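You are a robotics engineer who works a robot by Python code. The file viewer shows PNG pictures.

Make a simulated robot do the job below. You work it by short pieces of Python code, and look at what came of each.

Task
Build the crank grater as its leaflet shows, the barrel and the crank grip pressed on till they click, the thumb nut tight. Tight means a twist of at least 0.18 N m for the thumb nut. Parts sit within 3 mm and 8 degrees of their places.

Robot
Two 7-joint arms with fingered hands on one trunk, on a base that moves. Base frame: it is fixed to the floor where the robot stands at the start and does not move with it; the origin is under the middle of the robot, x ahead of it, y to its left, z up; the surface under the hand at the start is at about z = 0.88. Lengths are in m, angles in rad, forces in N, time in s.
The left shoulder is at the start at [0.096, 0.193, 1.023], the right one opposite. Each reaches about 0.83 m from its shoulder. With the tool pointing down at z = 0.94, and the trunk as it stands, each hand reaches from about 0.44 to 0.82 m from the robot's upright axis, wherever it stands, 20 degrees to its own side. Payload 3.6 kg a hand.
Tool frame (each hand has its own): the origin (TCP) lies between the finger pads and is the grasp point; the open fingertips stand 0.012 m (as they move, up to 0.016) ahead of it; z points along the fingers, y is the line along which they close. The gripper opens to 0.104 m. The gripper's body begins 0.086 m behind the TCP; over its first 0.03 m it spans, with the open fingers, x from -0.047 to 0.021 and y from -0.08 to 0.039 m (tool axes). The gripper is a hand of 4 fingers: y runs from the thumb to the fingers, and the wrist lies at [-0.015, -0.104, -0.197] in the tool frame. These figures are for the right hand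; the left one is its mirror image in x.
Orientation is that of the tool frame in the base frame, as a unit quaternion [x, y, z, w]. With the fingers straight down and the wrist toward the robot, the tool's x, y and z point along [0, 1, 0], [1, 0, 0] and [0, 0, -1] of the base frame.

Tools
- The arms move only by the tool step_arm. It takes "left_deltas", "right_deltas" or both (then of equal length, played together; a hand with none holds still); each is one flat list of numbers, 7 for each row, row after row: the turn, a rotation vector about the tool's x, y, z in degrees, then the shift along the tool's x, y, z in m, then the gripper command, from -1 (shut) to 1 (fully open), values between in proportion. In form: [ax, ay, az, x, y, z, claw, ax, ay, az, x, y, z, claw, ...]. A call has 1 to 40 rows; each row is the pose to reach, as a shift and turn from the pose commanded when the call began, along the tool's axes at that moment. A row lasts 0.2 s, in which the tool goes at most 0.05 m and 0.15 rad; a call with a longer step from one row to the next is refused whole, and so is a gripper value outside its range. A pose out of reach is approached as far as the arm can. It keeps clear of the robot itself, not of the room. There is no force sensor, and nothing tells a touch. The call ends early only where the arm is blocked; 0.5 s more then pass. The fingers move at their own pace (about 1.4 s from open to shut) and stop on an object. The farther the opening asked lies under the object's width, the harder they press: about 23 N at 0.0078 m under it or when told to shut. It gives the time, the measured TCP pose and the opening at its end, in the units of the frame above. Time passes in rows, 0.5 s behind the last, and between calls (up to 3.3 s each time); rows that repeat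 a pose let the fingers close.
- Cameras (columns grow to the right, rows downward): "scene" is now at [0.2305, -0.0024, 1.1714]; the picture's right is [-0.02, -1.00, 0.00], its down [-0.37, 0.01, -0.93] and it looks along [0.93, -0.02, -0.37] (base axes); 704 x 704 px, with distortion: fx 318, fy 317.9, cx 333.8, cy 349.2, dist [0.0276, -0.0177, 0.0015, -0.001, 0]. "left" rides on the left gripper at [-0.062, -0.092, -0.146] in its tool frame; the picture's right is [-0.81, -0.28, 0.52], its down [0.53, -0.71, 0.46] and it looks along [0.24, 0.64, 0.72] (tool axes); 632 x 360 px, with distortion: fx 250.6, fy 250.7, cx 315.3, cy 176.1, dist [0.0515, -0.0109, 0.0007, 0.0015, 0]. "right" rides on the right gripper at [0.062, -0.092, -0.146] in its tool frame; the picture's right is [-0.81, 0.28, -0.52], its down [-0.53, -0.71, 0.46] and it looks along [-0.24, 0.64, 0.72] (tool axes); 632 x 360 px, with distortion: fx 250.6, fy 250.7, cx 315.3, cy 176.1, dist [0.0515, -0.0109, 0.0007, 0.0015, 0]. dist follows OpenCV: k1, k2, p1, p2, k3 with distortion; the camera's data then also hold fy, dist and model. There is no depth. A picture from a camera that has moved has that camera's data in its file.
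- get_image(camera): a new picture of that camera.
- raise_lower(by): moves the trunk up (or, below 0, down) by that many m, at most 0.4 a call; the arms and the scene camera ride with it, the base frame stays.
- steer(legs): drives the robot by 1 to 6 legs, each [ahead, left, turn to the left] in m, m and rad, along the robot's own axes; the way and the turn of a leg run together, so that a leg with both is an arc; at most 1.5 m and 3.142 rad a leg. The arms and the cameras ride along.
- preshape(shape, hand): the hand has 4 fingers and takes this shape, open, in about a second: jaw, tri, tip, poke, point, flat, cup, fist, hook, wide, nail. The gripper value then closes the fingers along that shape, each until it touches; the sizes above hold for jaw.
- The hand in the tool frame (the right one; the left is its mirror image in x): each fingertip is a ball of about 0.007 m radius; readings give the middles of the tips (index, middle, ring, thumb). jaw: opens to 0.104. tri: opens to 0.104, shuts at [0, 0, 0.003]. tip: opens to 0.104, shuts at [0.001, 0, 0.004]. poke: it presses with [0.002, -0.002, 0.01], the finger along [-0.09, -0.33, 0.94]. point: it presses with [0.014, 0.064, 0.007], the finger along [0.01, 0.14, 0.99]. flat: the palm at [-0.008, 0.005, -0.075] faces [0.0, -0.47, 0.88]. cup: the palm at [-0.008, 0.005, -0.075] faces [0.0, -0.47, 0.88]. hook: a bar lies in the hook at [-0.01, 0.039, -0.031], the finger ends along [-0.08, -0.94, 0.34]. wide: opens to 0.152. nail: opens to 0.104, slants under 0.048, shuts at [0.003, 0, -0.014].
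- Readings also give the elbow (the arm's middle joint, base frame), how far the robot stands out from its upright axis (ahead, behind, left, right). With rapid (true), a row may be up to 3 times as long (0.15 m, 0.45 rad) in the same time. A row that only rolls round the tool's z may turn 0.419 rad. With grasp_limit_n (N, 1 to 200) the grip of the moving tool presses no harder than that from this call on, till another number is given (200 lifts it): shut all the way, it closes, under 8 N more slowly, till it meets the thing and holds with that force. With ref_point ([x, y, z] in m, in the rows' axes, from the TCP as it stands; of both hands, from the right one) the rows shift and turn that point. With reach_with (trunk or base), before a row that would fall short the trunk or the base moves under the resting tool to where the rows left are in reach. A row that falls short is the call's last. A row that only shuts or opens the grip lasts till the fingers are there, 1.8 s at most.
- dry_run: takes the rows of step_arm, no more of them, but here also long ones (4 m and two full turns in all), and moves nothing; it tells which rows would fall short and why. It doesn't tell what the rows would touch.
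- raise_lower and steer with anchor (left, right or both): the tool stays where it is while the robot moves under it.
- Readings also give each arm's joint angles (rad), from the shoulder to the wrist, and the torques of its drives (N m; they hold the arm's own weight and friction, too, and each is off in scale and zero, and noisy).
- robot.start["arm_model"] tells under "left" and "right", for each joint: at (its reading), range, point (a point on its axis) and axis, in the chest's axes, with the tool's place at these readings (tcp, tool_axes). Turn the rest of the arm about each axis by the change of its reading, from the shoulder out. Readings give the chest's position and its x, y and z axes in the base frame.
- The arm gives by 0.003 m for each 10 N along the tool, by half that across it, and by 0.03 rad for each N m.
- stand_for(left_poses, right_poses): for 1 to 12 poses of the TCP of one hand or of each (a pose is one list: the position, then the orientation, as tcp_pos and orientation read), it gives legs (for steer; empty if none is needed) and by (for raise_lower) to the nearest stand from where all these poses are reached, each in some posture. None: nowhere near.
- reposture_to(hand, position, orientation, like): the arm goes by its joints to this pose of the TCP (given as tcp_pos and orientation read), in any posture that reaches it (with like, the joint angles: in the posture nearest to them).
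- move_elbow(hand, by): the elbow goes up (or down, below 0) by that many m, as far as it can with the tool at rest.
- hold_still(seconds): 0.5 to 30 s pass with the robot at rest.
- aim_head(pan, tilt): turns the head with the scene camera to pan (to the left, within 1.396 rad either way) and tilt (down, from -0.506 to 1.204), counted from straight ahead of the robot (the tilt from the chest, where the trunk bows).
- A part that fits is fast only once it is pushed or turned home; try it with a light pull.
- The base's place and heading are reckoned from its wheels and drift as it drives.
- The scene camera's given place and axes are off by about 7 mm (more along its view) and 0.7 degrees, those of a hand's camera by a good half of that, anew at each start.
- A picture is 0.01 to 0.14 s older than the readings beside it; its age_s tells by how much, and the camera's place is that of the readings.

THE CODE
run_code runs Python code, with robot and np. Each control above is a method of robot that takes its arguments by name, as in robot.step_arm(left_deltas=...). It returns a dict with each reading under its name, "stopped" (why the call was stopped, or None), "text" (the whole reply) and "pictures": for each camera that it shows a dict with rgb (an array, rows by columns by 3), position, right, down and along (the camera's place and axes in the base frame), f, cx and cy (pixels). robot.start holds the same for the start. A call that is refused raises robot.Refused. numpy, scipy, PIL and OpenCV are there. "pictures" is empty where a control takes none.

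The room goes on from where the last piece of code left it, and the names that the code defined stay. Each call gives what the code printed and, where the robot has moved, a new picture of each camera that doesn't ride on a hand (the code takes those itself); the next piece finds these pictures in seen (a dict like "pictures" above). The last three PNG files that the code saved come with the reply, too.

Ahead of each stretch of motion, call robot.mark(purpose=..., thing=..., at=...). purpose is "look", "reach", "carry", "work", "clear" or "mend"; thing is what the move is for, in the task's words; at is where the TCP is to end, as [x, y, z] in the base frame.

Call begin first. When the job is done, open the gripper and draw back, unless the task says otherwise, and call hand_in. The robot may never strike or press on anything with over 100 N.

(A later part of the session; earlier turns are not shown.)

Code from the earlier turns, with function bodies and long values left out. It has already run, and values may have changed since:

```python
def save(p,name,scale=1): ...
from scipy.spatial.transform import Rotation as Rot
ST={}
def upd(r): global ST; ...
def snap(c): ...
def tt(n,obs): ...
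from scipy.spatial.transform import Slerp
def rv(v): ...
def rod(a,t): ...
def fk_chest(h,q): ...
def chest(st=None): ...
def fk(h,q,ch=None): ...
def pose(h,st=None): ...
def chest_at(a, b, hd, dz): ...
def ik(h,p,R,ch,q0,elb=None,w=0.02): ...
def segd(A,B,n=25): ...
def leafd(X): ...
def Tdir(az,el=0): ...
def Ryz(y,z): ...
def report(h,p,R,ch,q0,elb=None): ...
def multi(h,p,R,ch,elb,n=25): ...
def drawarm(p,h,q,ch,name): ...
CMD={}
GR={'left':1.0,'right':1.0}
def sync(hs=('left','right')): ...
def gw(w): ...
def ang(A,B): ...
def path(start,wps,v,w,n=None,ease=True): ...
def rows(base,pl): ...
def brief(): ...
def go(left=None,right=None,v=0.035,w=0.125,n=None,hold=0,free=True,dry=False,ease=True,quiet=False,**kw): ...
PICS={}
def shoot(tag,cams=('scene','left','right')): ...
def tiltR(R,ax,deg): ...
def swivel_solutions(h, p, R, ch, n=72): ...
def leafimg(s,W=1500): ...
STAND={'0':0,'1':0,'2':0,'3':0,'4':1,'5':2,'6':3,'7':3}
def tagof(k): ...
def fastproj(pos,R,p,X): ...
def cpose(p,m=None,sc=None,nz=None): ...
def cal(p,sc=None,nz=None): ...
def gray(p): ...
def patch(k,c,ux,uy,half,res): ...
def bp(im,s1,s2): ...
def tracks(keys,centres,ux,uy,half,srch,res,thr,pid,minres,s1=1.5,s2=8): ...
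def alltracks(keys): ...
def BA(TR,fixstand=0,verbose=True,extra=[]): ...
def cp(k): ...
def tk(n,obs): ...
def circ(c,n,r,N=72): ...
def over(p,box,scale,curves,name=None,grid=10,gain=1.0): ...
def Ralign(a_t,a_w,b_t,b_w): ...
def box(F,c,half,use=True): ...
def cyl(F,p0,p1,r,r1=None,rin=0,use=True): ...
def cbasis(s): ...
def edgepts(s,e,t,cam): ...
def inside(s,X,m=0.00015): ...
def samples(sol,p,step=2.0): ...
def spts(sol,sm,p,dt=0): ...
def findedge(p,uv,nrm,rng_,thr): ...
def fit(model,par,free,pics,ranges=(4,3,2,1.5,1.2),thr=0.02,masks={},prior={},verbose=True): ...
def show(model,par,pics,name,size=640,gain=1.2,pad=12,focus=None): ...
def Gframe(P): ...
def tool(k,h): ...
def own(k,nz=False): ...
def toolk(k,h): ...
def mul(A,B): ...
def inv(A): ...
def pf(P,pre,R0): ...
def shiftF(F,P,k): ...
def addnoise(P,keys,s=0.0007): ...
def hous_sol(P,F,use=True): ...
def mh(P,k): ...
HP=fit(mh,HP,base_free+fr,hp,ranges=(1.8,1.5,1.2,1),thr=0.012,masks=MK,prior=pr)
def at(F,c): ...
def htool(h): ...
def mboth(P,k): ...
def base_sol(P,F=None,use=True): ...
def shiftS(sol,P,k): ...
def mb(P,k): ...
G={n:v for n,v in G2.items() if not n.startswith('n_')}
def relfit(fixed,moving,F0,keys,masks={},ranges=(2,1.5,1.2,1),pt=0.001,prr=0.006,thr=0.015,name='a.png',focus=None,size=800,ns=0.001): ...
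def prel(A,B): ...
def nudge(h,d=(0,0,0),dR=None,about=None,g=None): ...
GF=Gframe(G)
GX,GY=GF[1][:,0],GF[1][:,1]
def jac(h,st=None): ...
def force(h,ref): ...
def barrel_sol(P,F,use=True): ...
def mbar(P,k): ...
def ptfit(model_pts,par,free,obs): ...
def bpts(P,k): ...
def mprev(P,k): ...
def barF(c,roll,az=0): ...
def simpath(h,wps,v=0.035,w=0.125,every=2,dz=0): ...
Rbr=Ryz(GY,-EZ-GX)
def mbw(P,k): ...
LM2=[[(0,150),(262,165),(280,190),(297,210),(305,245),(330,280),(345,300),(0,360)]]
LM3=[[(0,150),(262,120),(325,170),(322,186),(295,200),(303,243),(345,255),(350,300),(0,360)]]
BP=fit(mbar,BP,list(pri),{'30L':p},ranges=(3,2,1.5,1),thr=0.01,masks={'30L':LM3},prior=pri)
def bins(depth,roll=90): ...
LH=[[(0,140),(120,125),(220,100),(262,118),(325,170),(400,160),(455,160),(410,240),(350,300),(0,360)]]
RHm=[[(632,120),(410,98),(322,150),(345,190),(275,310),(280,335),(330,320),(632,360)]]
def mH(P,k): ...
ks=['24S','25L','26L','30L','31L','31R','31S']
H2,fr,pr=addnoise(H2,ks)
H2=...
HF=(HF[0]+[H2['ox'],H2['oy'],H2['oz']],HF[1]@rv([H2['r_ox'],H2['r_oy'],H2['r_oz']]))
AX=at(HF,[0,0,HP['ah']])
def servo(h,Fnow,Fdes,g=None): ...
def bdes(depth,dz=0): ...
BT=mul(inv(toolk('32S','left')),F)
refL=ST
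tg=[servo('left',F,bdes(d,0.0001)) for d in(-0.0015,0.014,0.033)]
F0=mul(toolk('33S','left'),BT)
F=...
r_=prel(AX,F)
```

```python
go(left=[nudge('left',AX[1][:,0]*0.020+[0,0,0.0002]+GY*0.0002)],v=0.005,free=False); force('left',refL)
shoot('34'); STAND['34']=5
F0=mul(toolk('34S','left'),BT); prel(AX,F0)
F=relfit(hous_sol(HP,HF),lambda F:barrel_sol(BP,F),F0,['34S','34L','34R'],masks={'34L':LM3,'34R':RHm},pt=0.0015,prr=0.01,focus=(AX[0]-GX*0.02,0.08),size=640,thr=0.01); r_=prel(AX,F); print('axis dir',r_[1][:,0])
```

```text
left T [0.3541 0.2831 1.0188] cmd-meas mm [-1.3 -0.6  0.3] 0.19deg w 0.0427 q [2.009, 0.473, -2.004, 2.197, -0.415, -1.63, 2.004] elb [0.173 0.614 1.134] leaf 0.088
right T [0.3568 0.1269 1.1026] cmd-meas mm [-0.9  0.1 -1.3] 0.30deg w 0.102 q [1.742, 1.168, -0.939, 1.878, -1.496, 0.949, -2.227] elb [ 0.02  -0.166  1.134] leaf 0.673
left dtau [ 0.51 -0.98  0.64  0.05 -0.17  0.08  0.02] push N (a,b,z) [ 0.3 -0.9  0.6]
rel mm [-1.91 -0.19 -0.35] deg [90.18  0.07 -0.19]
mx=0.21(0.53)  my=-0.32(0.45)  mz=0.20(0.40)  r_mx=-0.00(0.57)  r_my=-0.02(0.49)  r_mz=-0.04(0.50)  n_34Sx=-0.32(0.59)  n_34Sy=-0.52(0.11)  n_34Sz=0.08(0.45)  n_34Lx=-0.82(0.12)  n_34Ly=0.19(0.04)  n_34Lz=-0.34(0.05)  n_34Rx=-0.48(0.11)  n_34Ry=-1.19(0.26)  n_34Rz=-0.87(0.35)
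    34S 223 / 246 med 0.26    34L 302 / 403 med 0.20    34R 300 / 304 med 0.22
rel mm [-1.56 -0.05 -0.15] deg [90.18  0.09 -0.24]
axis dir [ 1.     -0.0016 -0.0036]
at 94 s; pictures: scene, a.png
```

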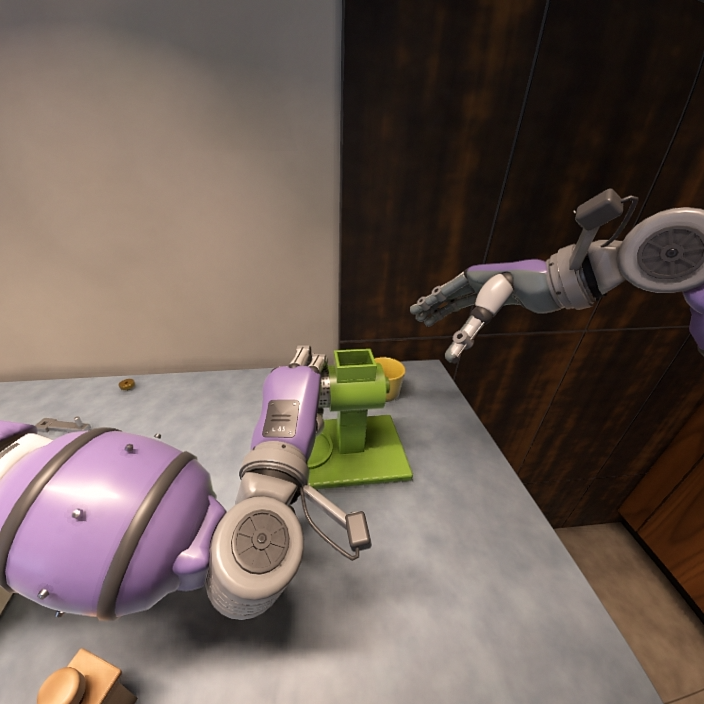

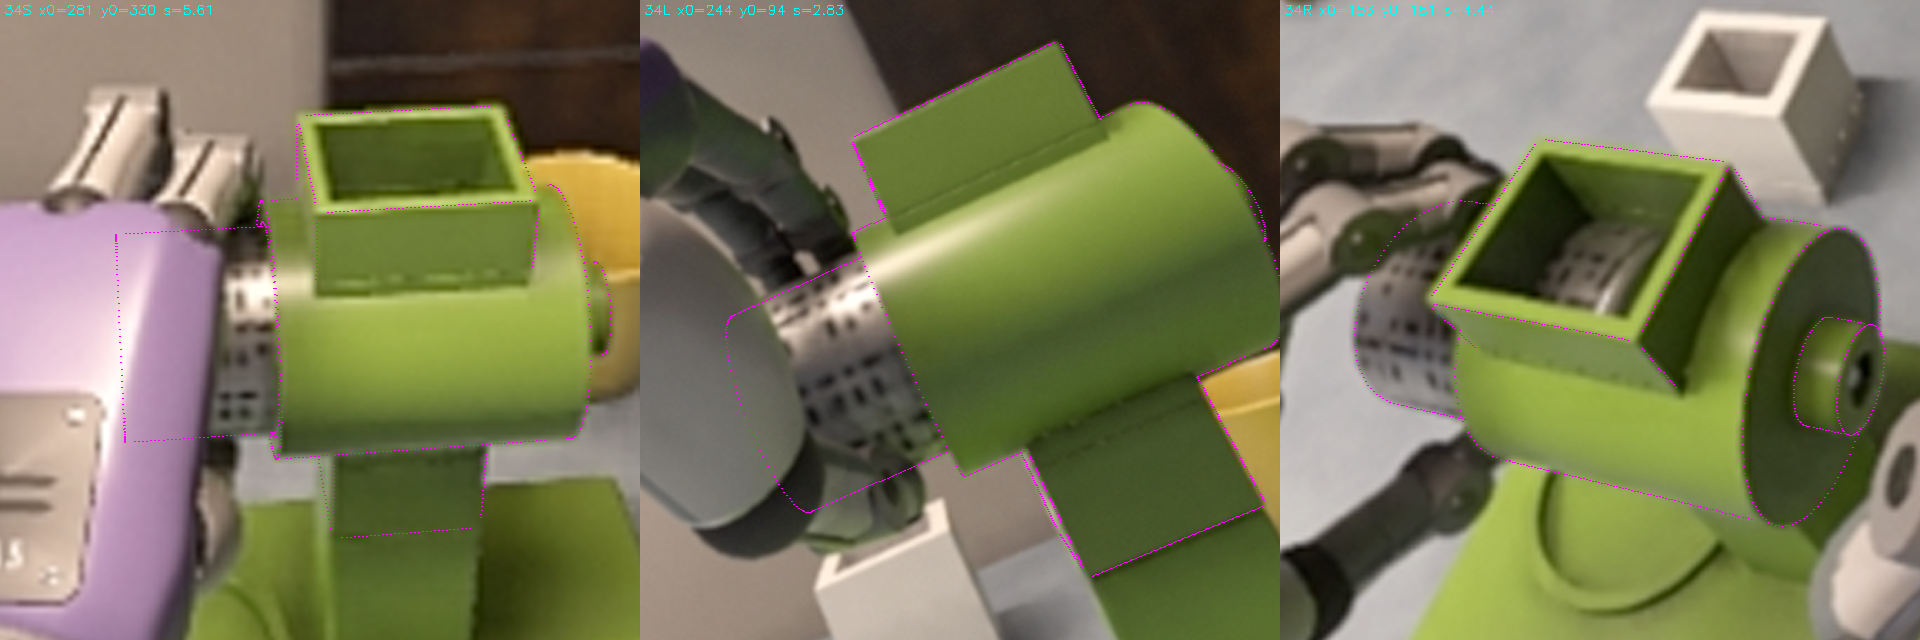

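```python
AXx,AXy,AXz=AX[1].T
def Rpush(slant,phi):
    s,f=np.radians([slant,phi]); y=AXy*np.cos(f)+AXz*np.sin(f); up=-AXy*np.sin(f)+AXz*np.cos(f)
    return Ryz(y,-up*np.cos(s)+AXx*np.sin(s))
Rp=Rpush(55,45); xe=-0.0016-0.0705
pp=AX[0]+AXx*(xe-0.025)
robot.mark(purpose='reach',thing='barrel',at=pp.tolist())
go(left=[nudge('left',[0,0,-0.0007],g=gw(0.070))],free=False,quiet=True,hold=2)
p_,R_=CMD['left']; sl=Slerp([0,1],Rot.from_matrix([R_,Rp]))
wps=[(p_-AXx*0.03,sl(0.4).as_matrix(),gw(0.07)),(pp,Rp,gw(0.06))]
simpath('left',wps+[(pp+AXx*0.055,Rp,0)])
go(left=wps,free=False)
print(ST['left_fingertips'])
shoot('35'); STAND['35']=5
save(PICS['35L'],'left.png',2)
F=relfit(hous_sol(HP,HF),lambda F:barrel_sol(BP,F),F,['35S','35L','35R'],masks={'35L':LM2,'35R':RHm},pt=0.002,prr=0.04,focus=(AX[0]-GX*0.03,0.08),size=640,thr=0.01,ranges=(3,2,1.5,1)); r_=prel(AX,F); print('axis dir',r_[1][:,0])
```

```text
0 [0.354 0.289 1.019] [ 2.02  0.53 -2.01  2.21 -0.44 -1.55  2.06] 0.000 0.000 elb [0.166 0.631 1.136] wr [0.143 0.362 1.031] leaf 0.091 0.287
2 [0.353 0.31  1.019] [ 2.04  0.73 -2.04  2.24 -0.54 -1.25  2.27] 0.000 0.000 elb [0.134 0.685 1.143] wr [0.157 0.418 1.033] leaf 0.105 0.230
4 [0.354 0.32  1.018] [ 2.03  0.86 -2.03  2.19 -0.69 -0.95  2.54] 0.000 0.000 elb [0.109 0.715 1.142] wr [0.179 0.459 1.028] leaf 0.100 0.186
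6 [0.356 0.328 1.017] [ 1.98  0.94 -1.97  2.08 -0.97 -0.7   2.92] 0.000 0.000 elb [0.09  0.732 1.134] wr [0.206 0.493 1.018] leaf 0.080 0.150
8 [0.357 0.285 1.017] [ 1.97  0.81 -1.96  2.05 -0.89 -0.75  2.88] 0.000 0.000 elb [0.117 0.704 1.129] wr [0.211 0.454 1.016] leaf 0.083 0.189
9 [0.357 0.274 1.017] [ 1.97  0.78 -1.96  2.04 -0.86 -0.77  2.85] 0.000 0.000 elb [0.124 0.696 1.128] wr [0.211 0.443 1.016] leaf 0.084 0.200
left T [0.3578 0.3301 1.0169] cmd-meas mm [-1.4 -1.2  0.2] 0.33deg w 0.0604 q [1.848, 0.967, -1.817, 2.061, -1.007, -0.604, 2.923] elb [0.081 0.738 1.113] leaf 0.073
right T [0.3566 0.1269 1.1027] cmd-meas mm [-0.8  0.2 -1.4] 0.30deg w 0.102 q [1.737, 1.168, -0.941, 1.878, -1.496, 0.946, -2.229] elb [ 0.021 -0.165  1.133] leaf 0.672
[[-0.0099, 0.037, 0.0045], [0.0084, 0.0364, 0.0044], [0.0256, -0.0065, -0.056], [0.0, -0.0377, 0.0031]]
mx=1.19(0.37)  my=-0.49(0.18)  mz=0.87(0.31)  r_mx=0.00(2.29)  r_my=0.08(0.29)  r_mz=0.90(0.30)  n_35Sx=-0.09(0.56)  n_35Sy=-0.40(0.11)  n_35Sz=0.09(0.43)  n_35Lx=-1.44(0.19)  n_35Ly=2.15(0.16)  n_35Lz=-0.04(0.07)  n_35Rx=-0.61(0.11)  n_35Ry=-1.39(0.24)  n_35Rz=-0.49(0.31)
    35S 232 / 240 med 0.25    35L 430 / 450 med 0.37    35R 300 / 305 med 0.23
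rel mm [-0.84  1.    0.73] deg [90.18 -0.56  0.54]
axis dir [ 0.9999 -0.0002  0.0121]
at 97 s; pictures: scene, left.png, a.png
```

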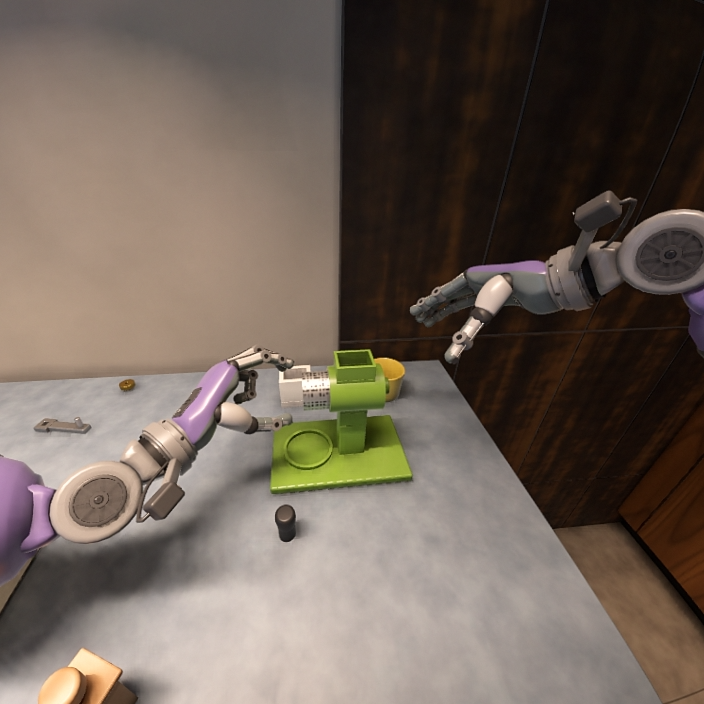

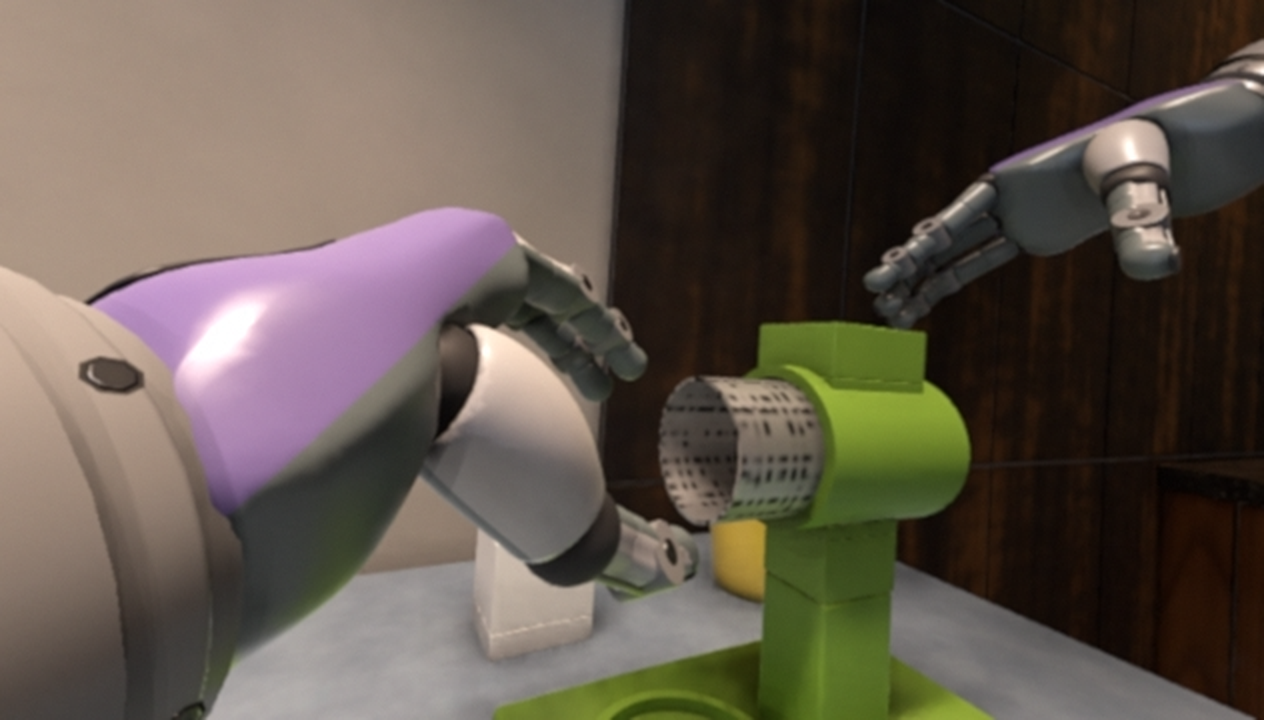

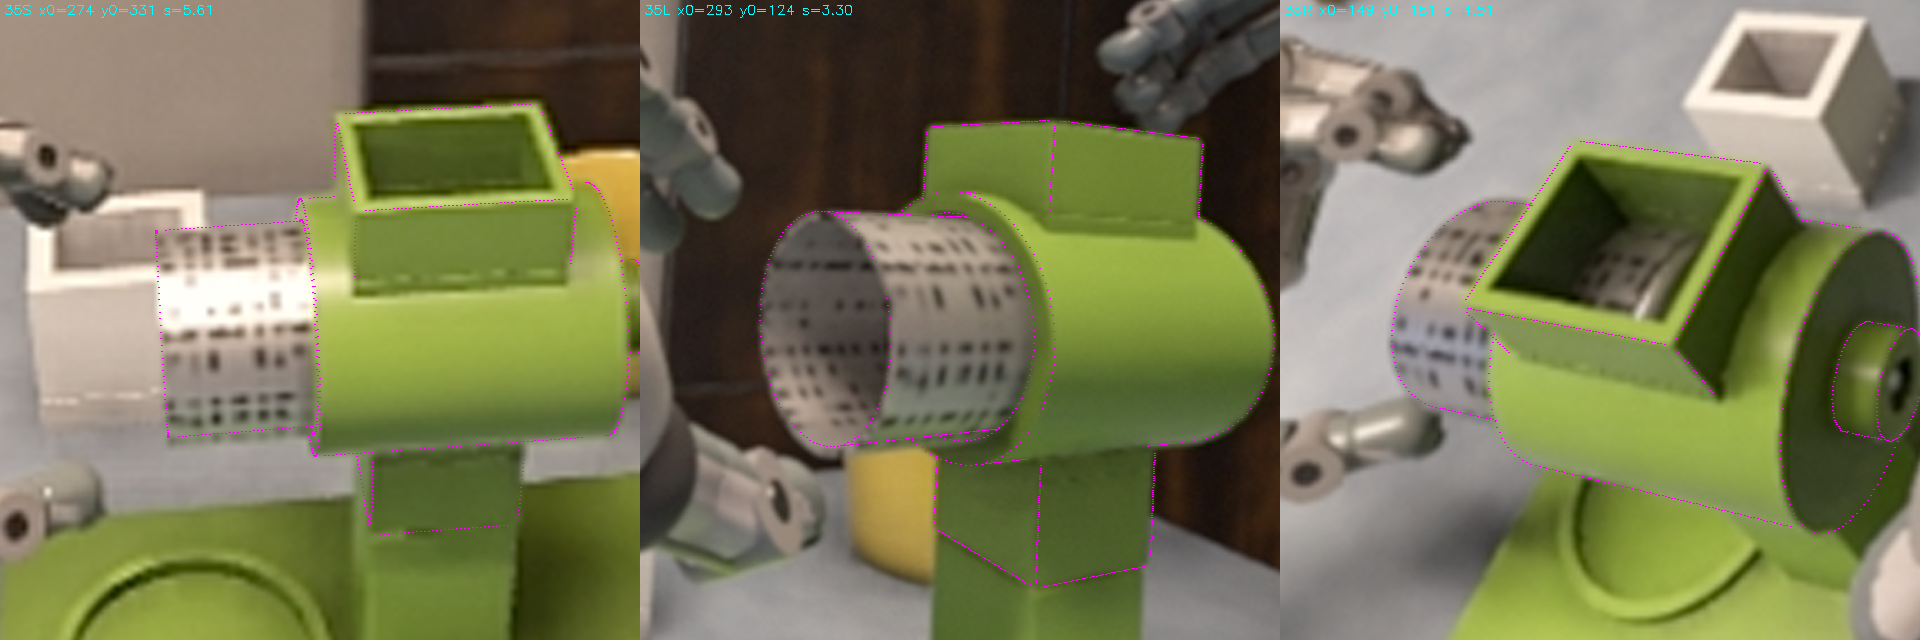

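```python
Rp0=Rpush(55,45); upv=np.cross(AXx,Rp0[:,1]); ti=np.array([-0.009,0.0228,0.004]); tt_=np.array([0,-0.0232,0.003])
for a in(-9,9): 
    R_=rod(upv,np.radians(a))@Rp0; print(a,(R_@(ti-tt_))@AXx)
Rp=min([rod(upv,np.radians(a))@Rp0 for a in np.arange(-12,12,.5)],key=lambda R_:abs((R_@(ti-tt_))@AXx))
def ppush(x): return AX[0]+AXx*(x-0.007)-Rp@(ti+tt_)/2-AXz*0.0007
xe=-0.001-0.0705; gp=gw(0.0315)
robot.mark(purpose='work',thing='barrel',at=ppush(HP['x0']).tolist())
go(left=[(ppush(xe-0.005),Rp,gp)],n=3,hold=2); print(ST['left_fingertips']); refL=ST
shoot('36'); STAND['36']=5
go(left=[nudge('left',AXx*0.016)],v=0.004,free=False); force('left',refL)
shoot('37'); STAND['37']=5
def trio(tag,name,c,rad,size=640,sol=None,gain=1.2):
    show(lambda P,k:sol if sol else [cyl((c,np.eye(3)),[0,0,0],[0,0,.0005],0.0005)],{}, {k:own(k) for k in[tag+'S',tag+'L',tag+'R'] if k in PICS},name,focus=(c,rad),size=size,gain=gain)
trio('36','a.png',AX[0]-GX*0.03,0.08,sol=hous_sol(HP,HF)); trio('37','b.png',AX[0]-GX*0.02,0.08,sol=hous_sol(HP,HF))
```

```text
-9 0.013103685142785865
9 -0.0012882856409153773
left T [0.3561 0.3206 1.0144] cmd-meas mm [1.1 0.1 0.4] 0.33deg w 0.0325 q [1.688, 0.918, -1.703, 2.082, -0.96, -0.747, 2.836] elb [0.081 0.727 1.084] leaf 0.079
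right T [0.3567 0.1268 1.1027] cmd-meas mm [-0.8  0.3 -1.4] 0.30deg w 0.102 q [1.735, 1.168, -0.942, 1.878, -1.497, 0.944, -2.229] elb [ 0.02  -0.165  1.135] leaf 0.672
[[-0.0085, 0.0207, 0.0026], [0.0094, 0.0223, 0.0031], [0.0251, -0.007, -0.0545], [-0.0011, -0.022, 0.0021]]
left T [0.3563 0.3033 1.0158] cmd-meas mm [ 1.   1.4 -1.1] 0.33deg w 0.0304 q [1.639, 0.873, -1.637, 2.079, -0.908, -0.744, 2.751] elb [0.087 0.717 1.069] leaf 0.079
right T [0.3566 0.1269 1.1027] cmd-meas mm [-0.8  0.2 -1.4] 0.30deg w 0.102 q [1.738, 1.168, -0.941, 1.878, -1.496, 0.948, -2.229] elb [ 0.02  -0.166  1.133] leaf 0.672
left dtau [-0.69 -0.27 -0.45  0.69  0.06  0.02  0.  ] push N (a,b,z) [-1.6  0.8 -0.1]
at 100 s; pictures: scene, a.png, b.png
```

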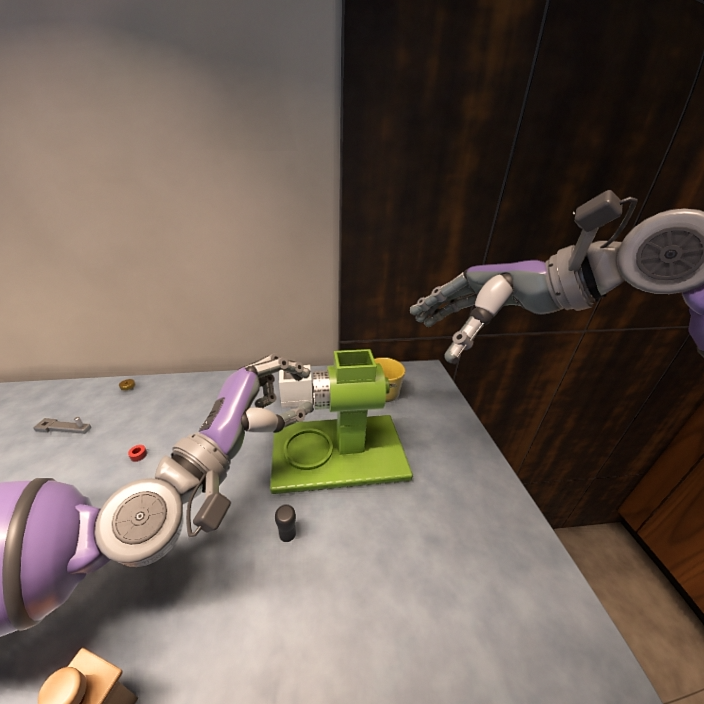

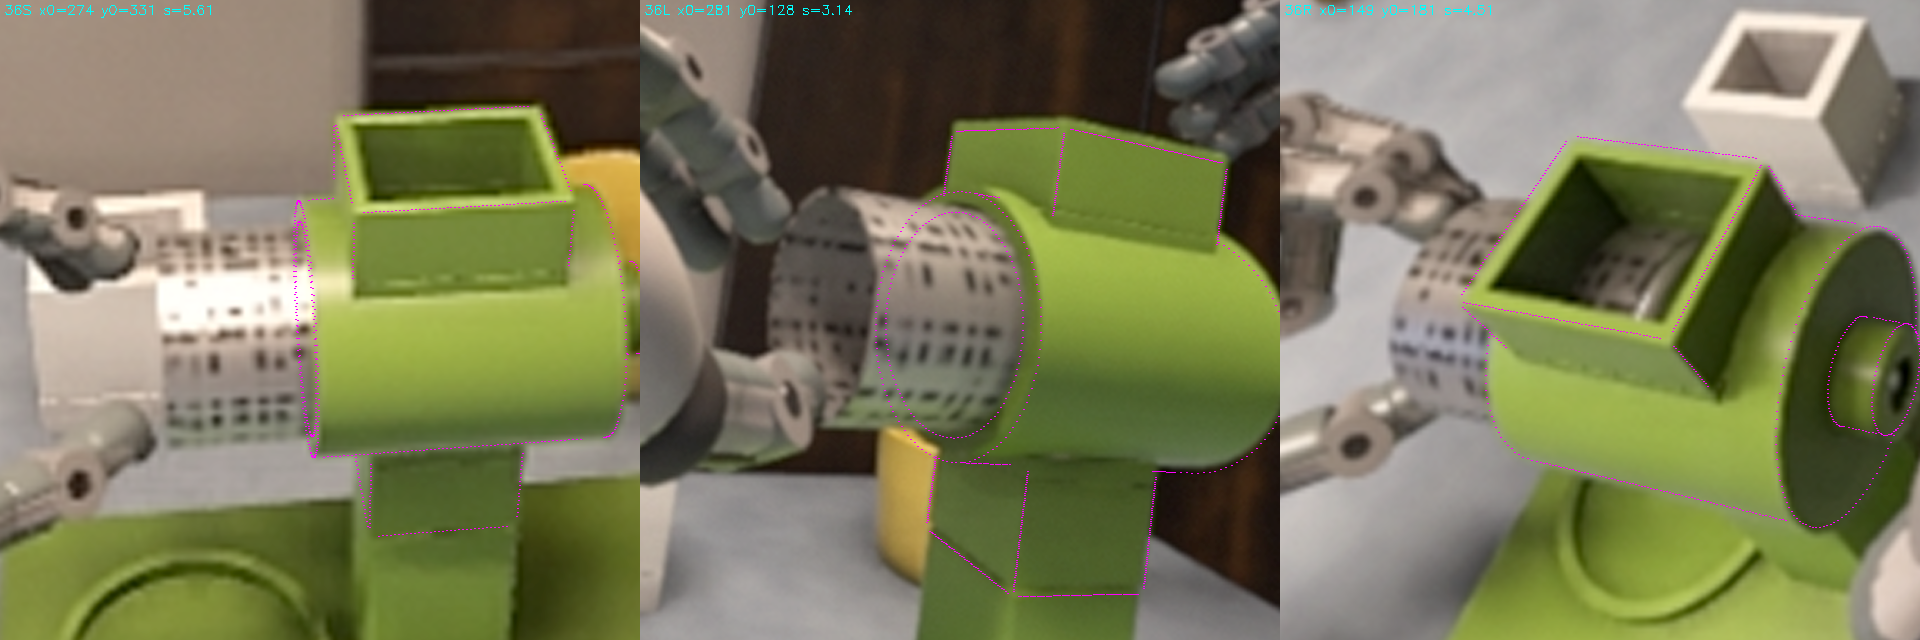

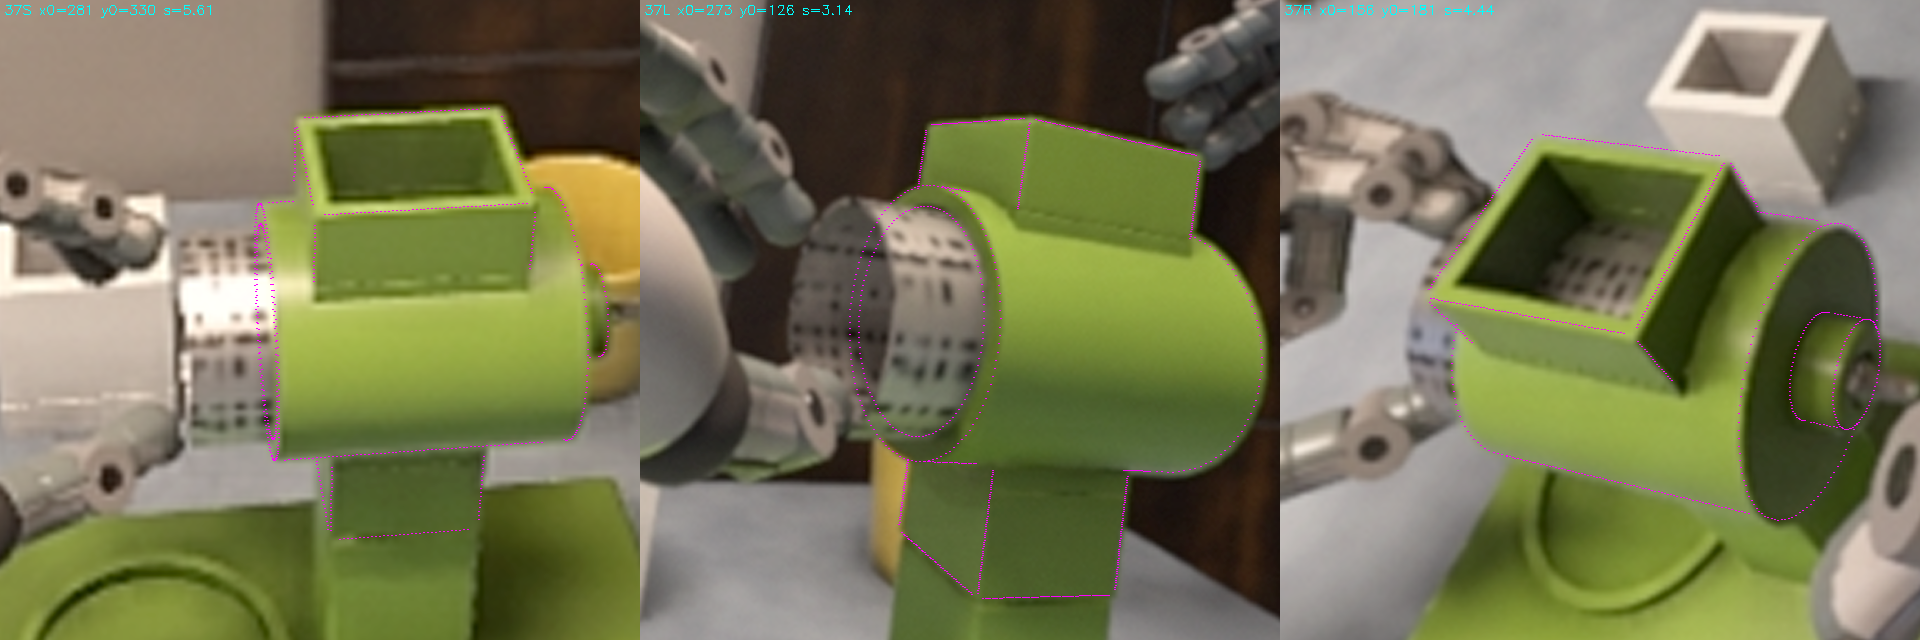

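```python
pbr=AX[0]+AXx*0.010-Rbr[:,2]*0.003
robot.mark(purpose='reach',thing='housing',at=pbr.tolist())
sync(['right'])
go(left=[nudge('left',AXx*0.011)],right=[(pbr-Rbr[:,2]*0.05,Rbr,gw(0.095)),(pbr,Rbr,gw(0.088))],v=0.022,free=False); force('left',refL)
shoot('38'); STAND['38']=5; refR=ST
go(right=[nudge('right',g=-1)],free=False); print(ST['right_fingertips']); force('right',refR)
shoot('39'); STAND['39']=5
trio('39','a.png',AX[0]-GX*0.01,0.08,sol=hous_sol(HP,HF))
```

```text
left T [0.3558 0.2925 1.0149] cmd-meas mm [ 1.5  1.2 -0.3] 0.33deg w 0.0308 q [1.634, 0.841, -1.635, 2.073, -0.888, -0.761, 2.723] elb [0.093 0.71  1.065] leaf 0.079
right T [0.3574 0.2213 1.0179] cmd-meas mm [-0.6 -1.7  0.5] 0.16deg w 0.0891 q [1.635, 0.997, -1.087, 1.991, -1.915, 0.812, -1.899] elb [ 0.057 -0.136  1.096] leaf 0.573
left dtau [-0.42 -0.18 -0.28  0.65 -0.04  0.11 -0.03] push N (a,b,z) [-1.7  0.6 -0.2]
left T [0.3558 0.2924 1.0149] cmd-meas mm [ 1.6  1.3 -0.3] 0.32deg w 0.0345 q [1.634, 0.841, -1.635, 2.073, -0.888, -0.761, 2.723] elb [0.093 0.71  1.065] leaf 0.079
right T [0.3572 0.2212 1.0178] cmd-meas mm [-0.4 -1.5  0.6] 0.24deg w 0.0565 q [1.635, 0.998, -1.087, 1.991, -1.915, 0.812, -1.899] elb [ 0.057 -0.137  1.096] leaf 0.573
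[[0.0061, 0.0353, 0.0037], [-0.0111, 0.0351, 0.0041], [-0.0277, 0.0323, 0.0006], [0.0, -0.0377, 0.0038]]
right dtau [ 0.27  0.32  0.3  -0.12 -0.07 -0.21  0.03] push N (a,b,z) [ 0.4 -0.3  1. ]
at 104 s; pictures: scene, a.png
```

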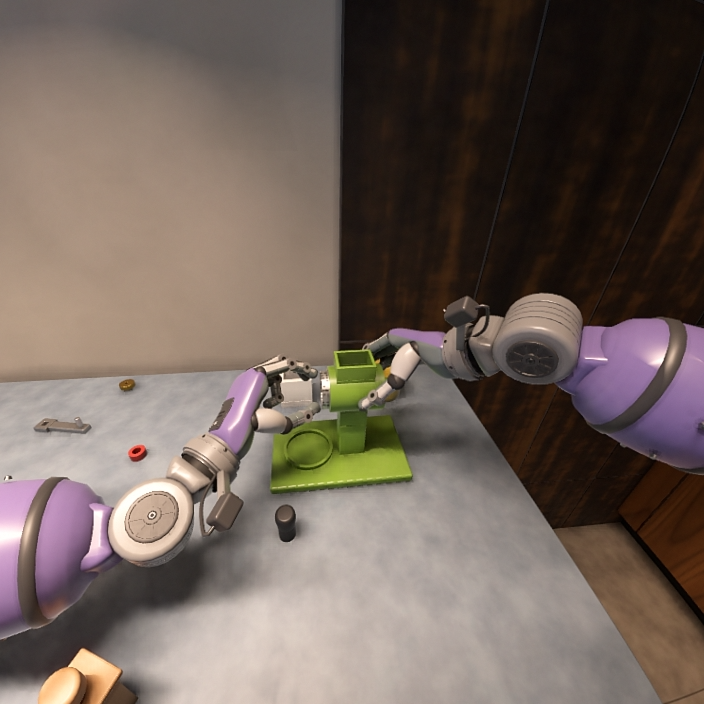

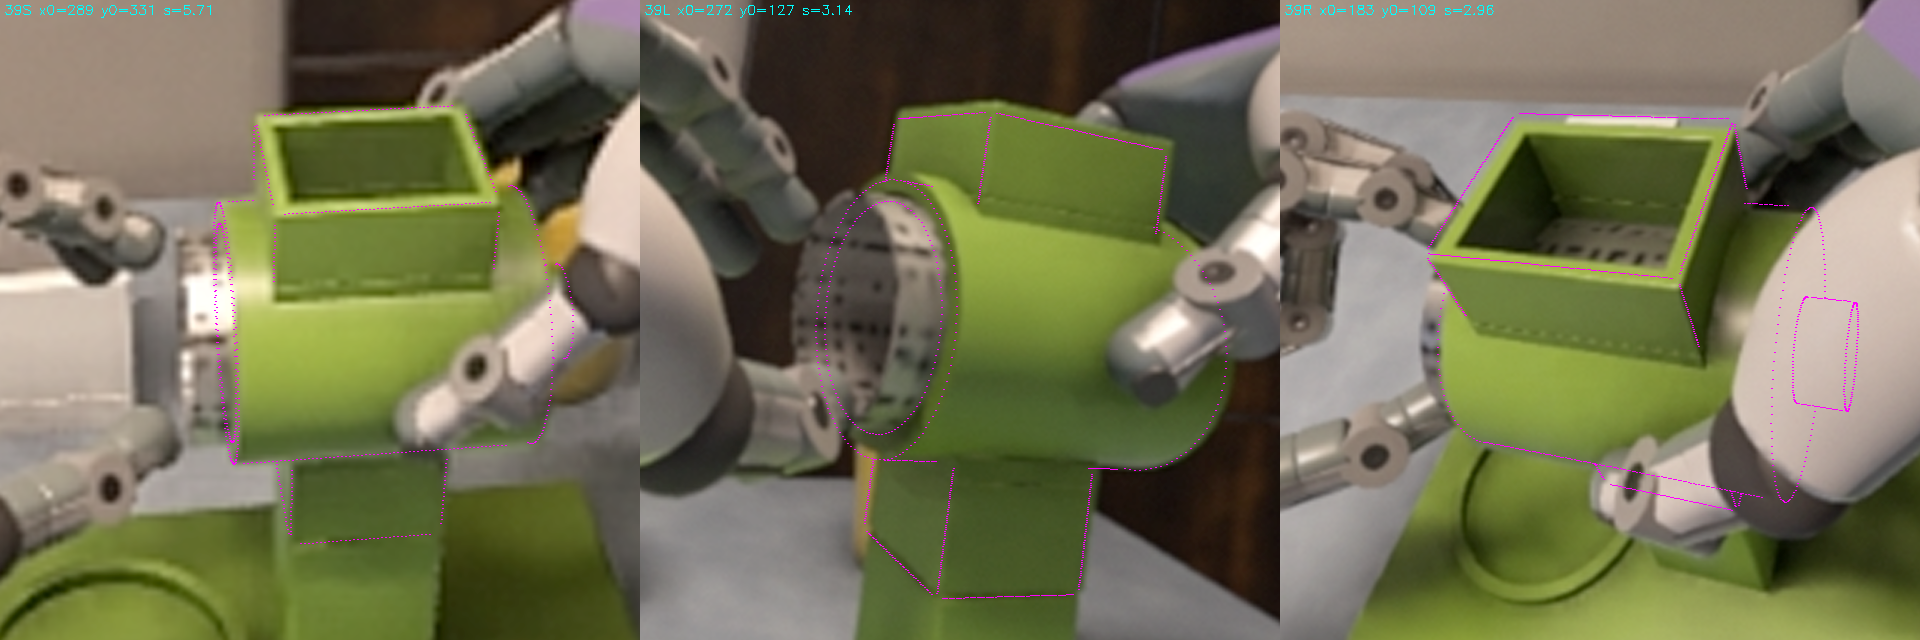

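```python
robot.mark(purpose='work',thing='barrel',at=ppush(HP['x0']).tolist())
refR=ST
for tag,d in(('40',0.009),('41',0.005)):
    go(left=[nudge('left',AXx*d-GY*0.0005)],v=0.003,free=False); FL=force('left',refL); force('right',refR); print(ST['left_fingertips'])
    shoot(tag); STAND[tag]=5
    if np.linalg.norm(FL)>20: break
trio('40','a.png',AX[0]-GX*0.03,0.05); trio('41','b.png',AX[0]-GX*0.03,0.05)
```

```text
left T [0.3563 0.2842 1.0155] cmd-meas mm [ 0.6  0.5 -1. ] 0.33deg w 0.0312 q [1.632, 0.815, -1.634, 2.068, -0.869, -0.775, 2.697] elb [0.098 0.704 1.062] leaf 0.078
right T [0.3577 0.221  1.0178] cmd-meas mm [-0.8 -1.3  0.6] 0.24deg w 0.0523 q [1.635, 0.998, -1.087, 1.99, -1.911, 0.812, -1.902] elb [ 0.057 -0.137  1.096] leaf 0.574
left dtau [-0.48 -0.52  0.2   0.49 -0.01  0.05 -0.01] push N (a,b,z) [-0.4 -0.4  0.1]
right dtau [ 0.2  -0.4  -0.13  0.21  0.2   0.12 -0.02] push N (a,b,z) [-1.2  0.2 -0.3]
[[-0.0079, 0.0239, 0.0034], [0.0093, 0.0226, 0.0033], [0.0251, -0.007, -0.0545], [0.0001, -0.0234, 0.0032]]
left T [0.3556 0.2807 1.0163] cmd-meas mm [ 0.7 -1.  -1.8] 0.20deg w 0.0335 q [1.634, 0.803, -1.632, 2.07, -0.855, -0.782, 2.681] elb [0.1   0.701 1.062] leaf 0.078
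right T [0.3576 0.2212 1.0179] cmd-meas mm [-0.8 -1.6  0.5] 0.24deg w 0.0523 q [1.635, 0.998, -1.087, 1.99, -1.911, 0.812, -1.902] elb [ 0.057 -0.136  1.096] leaf 0.573
left dtau [ 0.37 -1.52 -0.5   1.63 -0.11  0.73  0.07] push N (a,b,z) [-2.6 -2.4 -0.1]
right dtau [ 0.29 -0.46 -0.01  0.41  0.35 -0.1  -0.03] push N (a,b,z) [-1.8  0.4  0.6]
[[-0.0079, 0.0239, 0.0034], [0.0093, 0.0226, 0.0033], [0.0251, -0.007, -0.0545], [0.0009, -0.0244, 0.0031]]
at 106 s; pictures: scene, a.png, b.png
```

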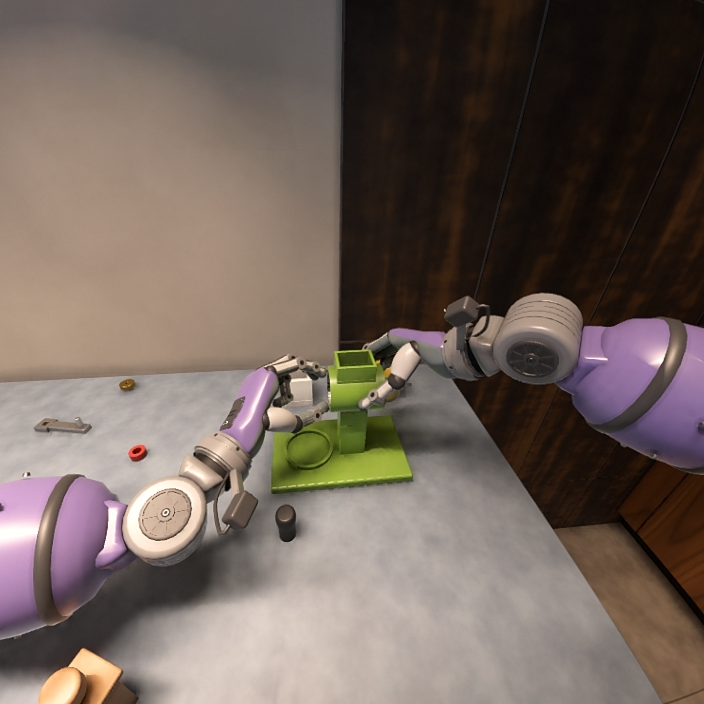

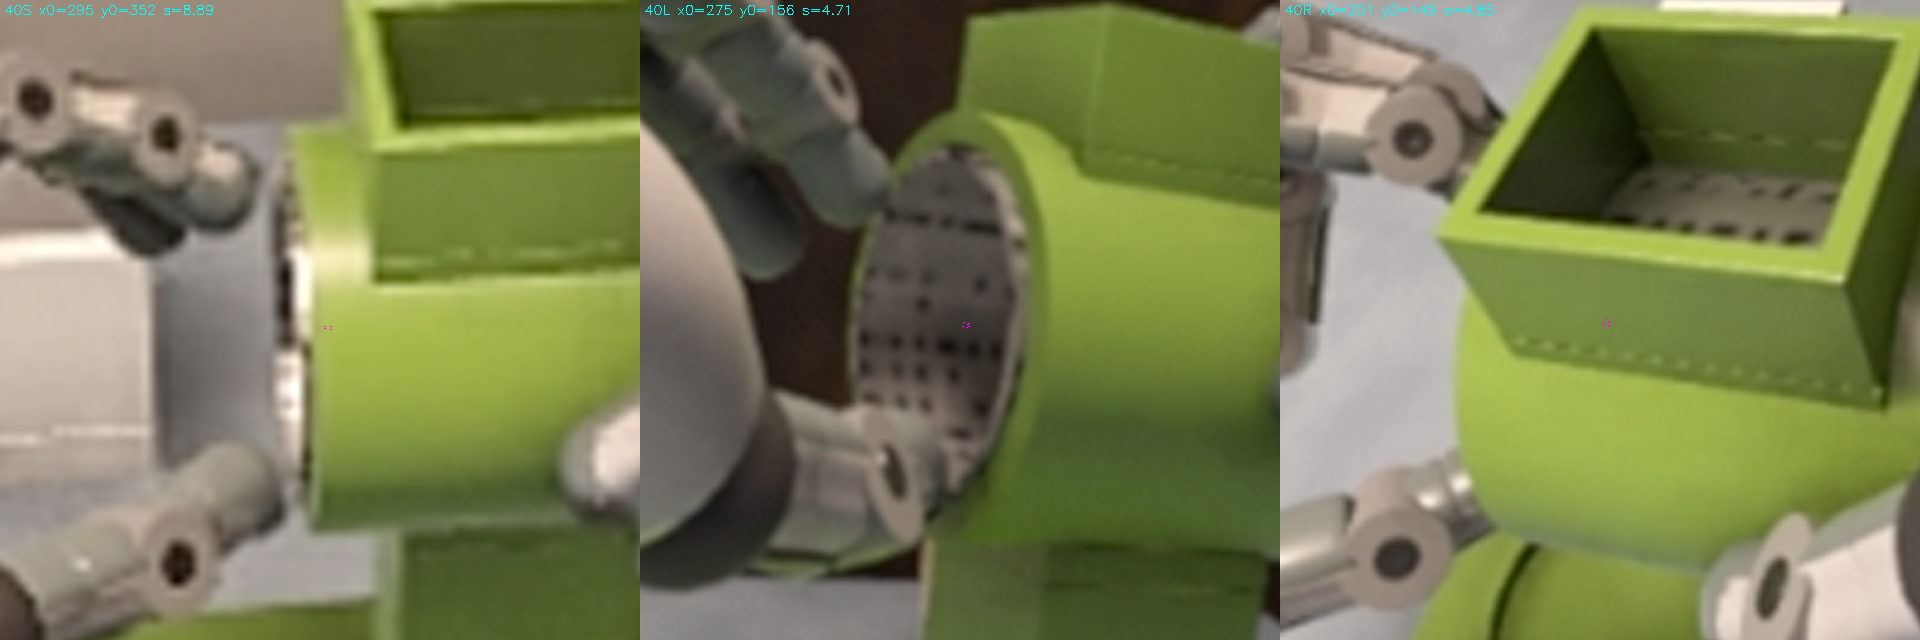

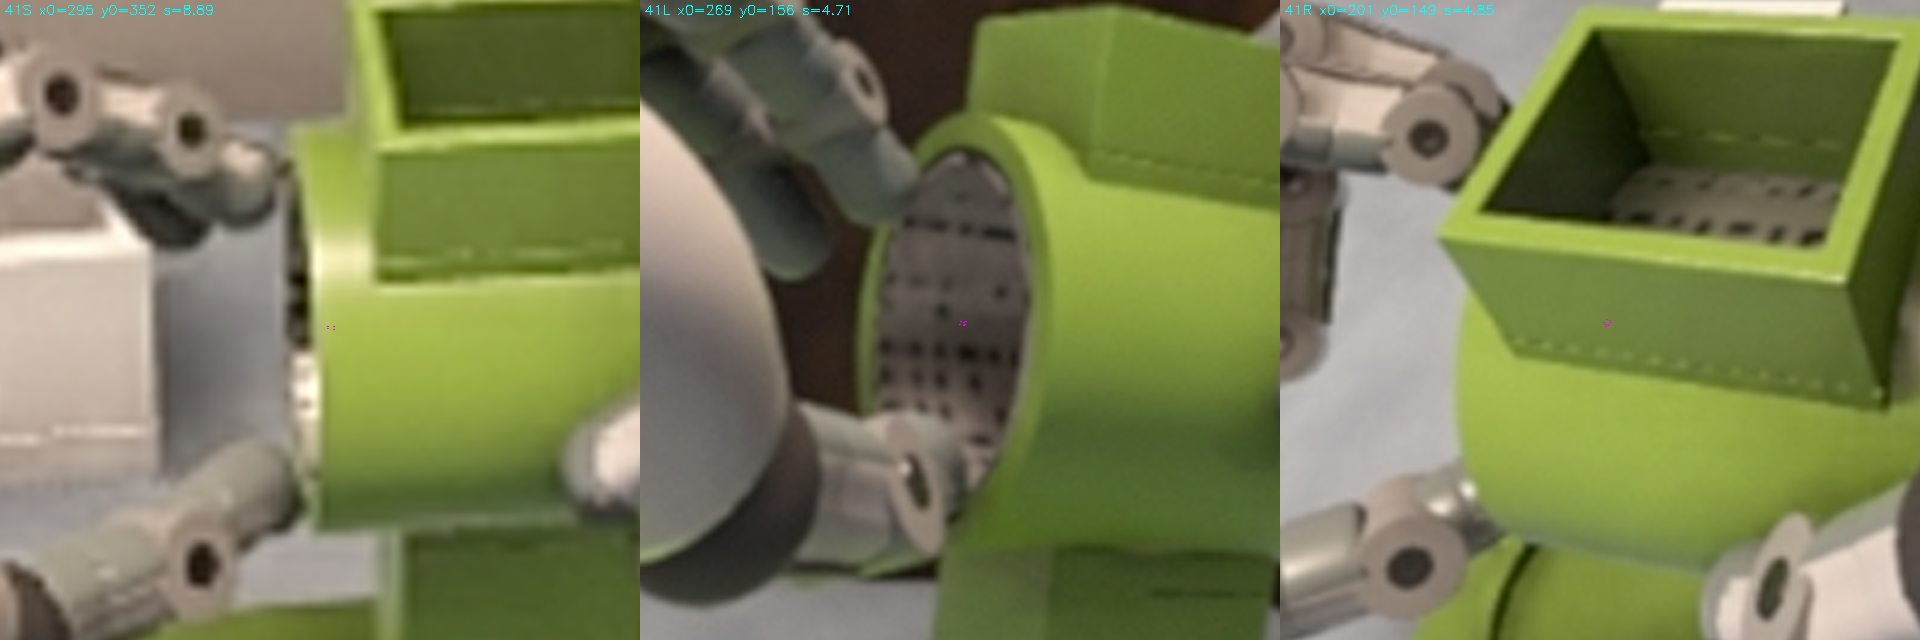

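```python
thumbW=CMD['left'][0]+CMD['left'][1]@tt_
go(left=[nudge('left',AXx*0.005+CMD['left'][1][:,1]*0.0008,rod(upv,np.radians(-3)),thumbW,g=gw(0.028))],v=0.002,free=False,hold=1); FL=force('left',refL); force('right',refR); print(ST['left_fingertips'])
shoot('42'); STAND['42']=5
trio('42','a.png',AX[0]-GX*0.03,0.05)
```

```text
left T [0.357  0.274  1.0144] cmd-meas mm [ 0.2 -0.4  0.8] 0.59deg w 0.0269 q [1.67, 0.794, -1.658, 2.049, -0.859, -0.742, 2.69] elb [0.105 0.698 1.071] leaf 0.079
right T [0.3576 0.221  1.0178] cmd-meas mm [-0.7 -1.4  0.6] 0.24deg w 0.0521 q [1.632, 0.998, -1.089, 1.99, -1.913, 0.808, -1.902] elb [ 0.056 -0.137  1.098] leaf 0.574
left dtau [ 0.54 -1.33 -0.2   1.09 -0.23  0.5   0.03] push N (a,b,z) [-1.3 -2.4  0.4]
right dtau [ 0.21 -0.71  0.01  0.29  0.26 -0.04 -0.04] push N (a,b,z) [-1.   0.8 -0.1]
[[-0.008, 0.0154, 0.0027], [0.0088, 0.0203, 0.0038], [0.0251, -0.007, -0.0545], [-0.0006, -0.0161, 0.0016]]
at 108 s; pictures: scene, a.png
```

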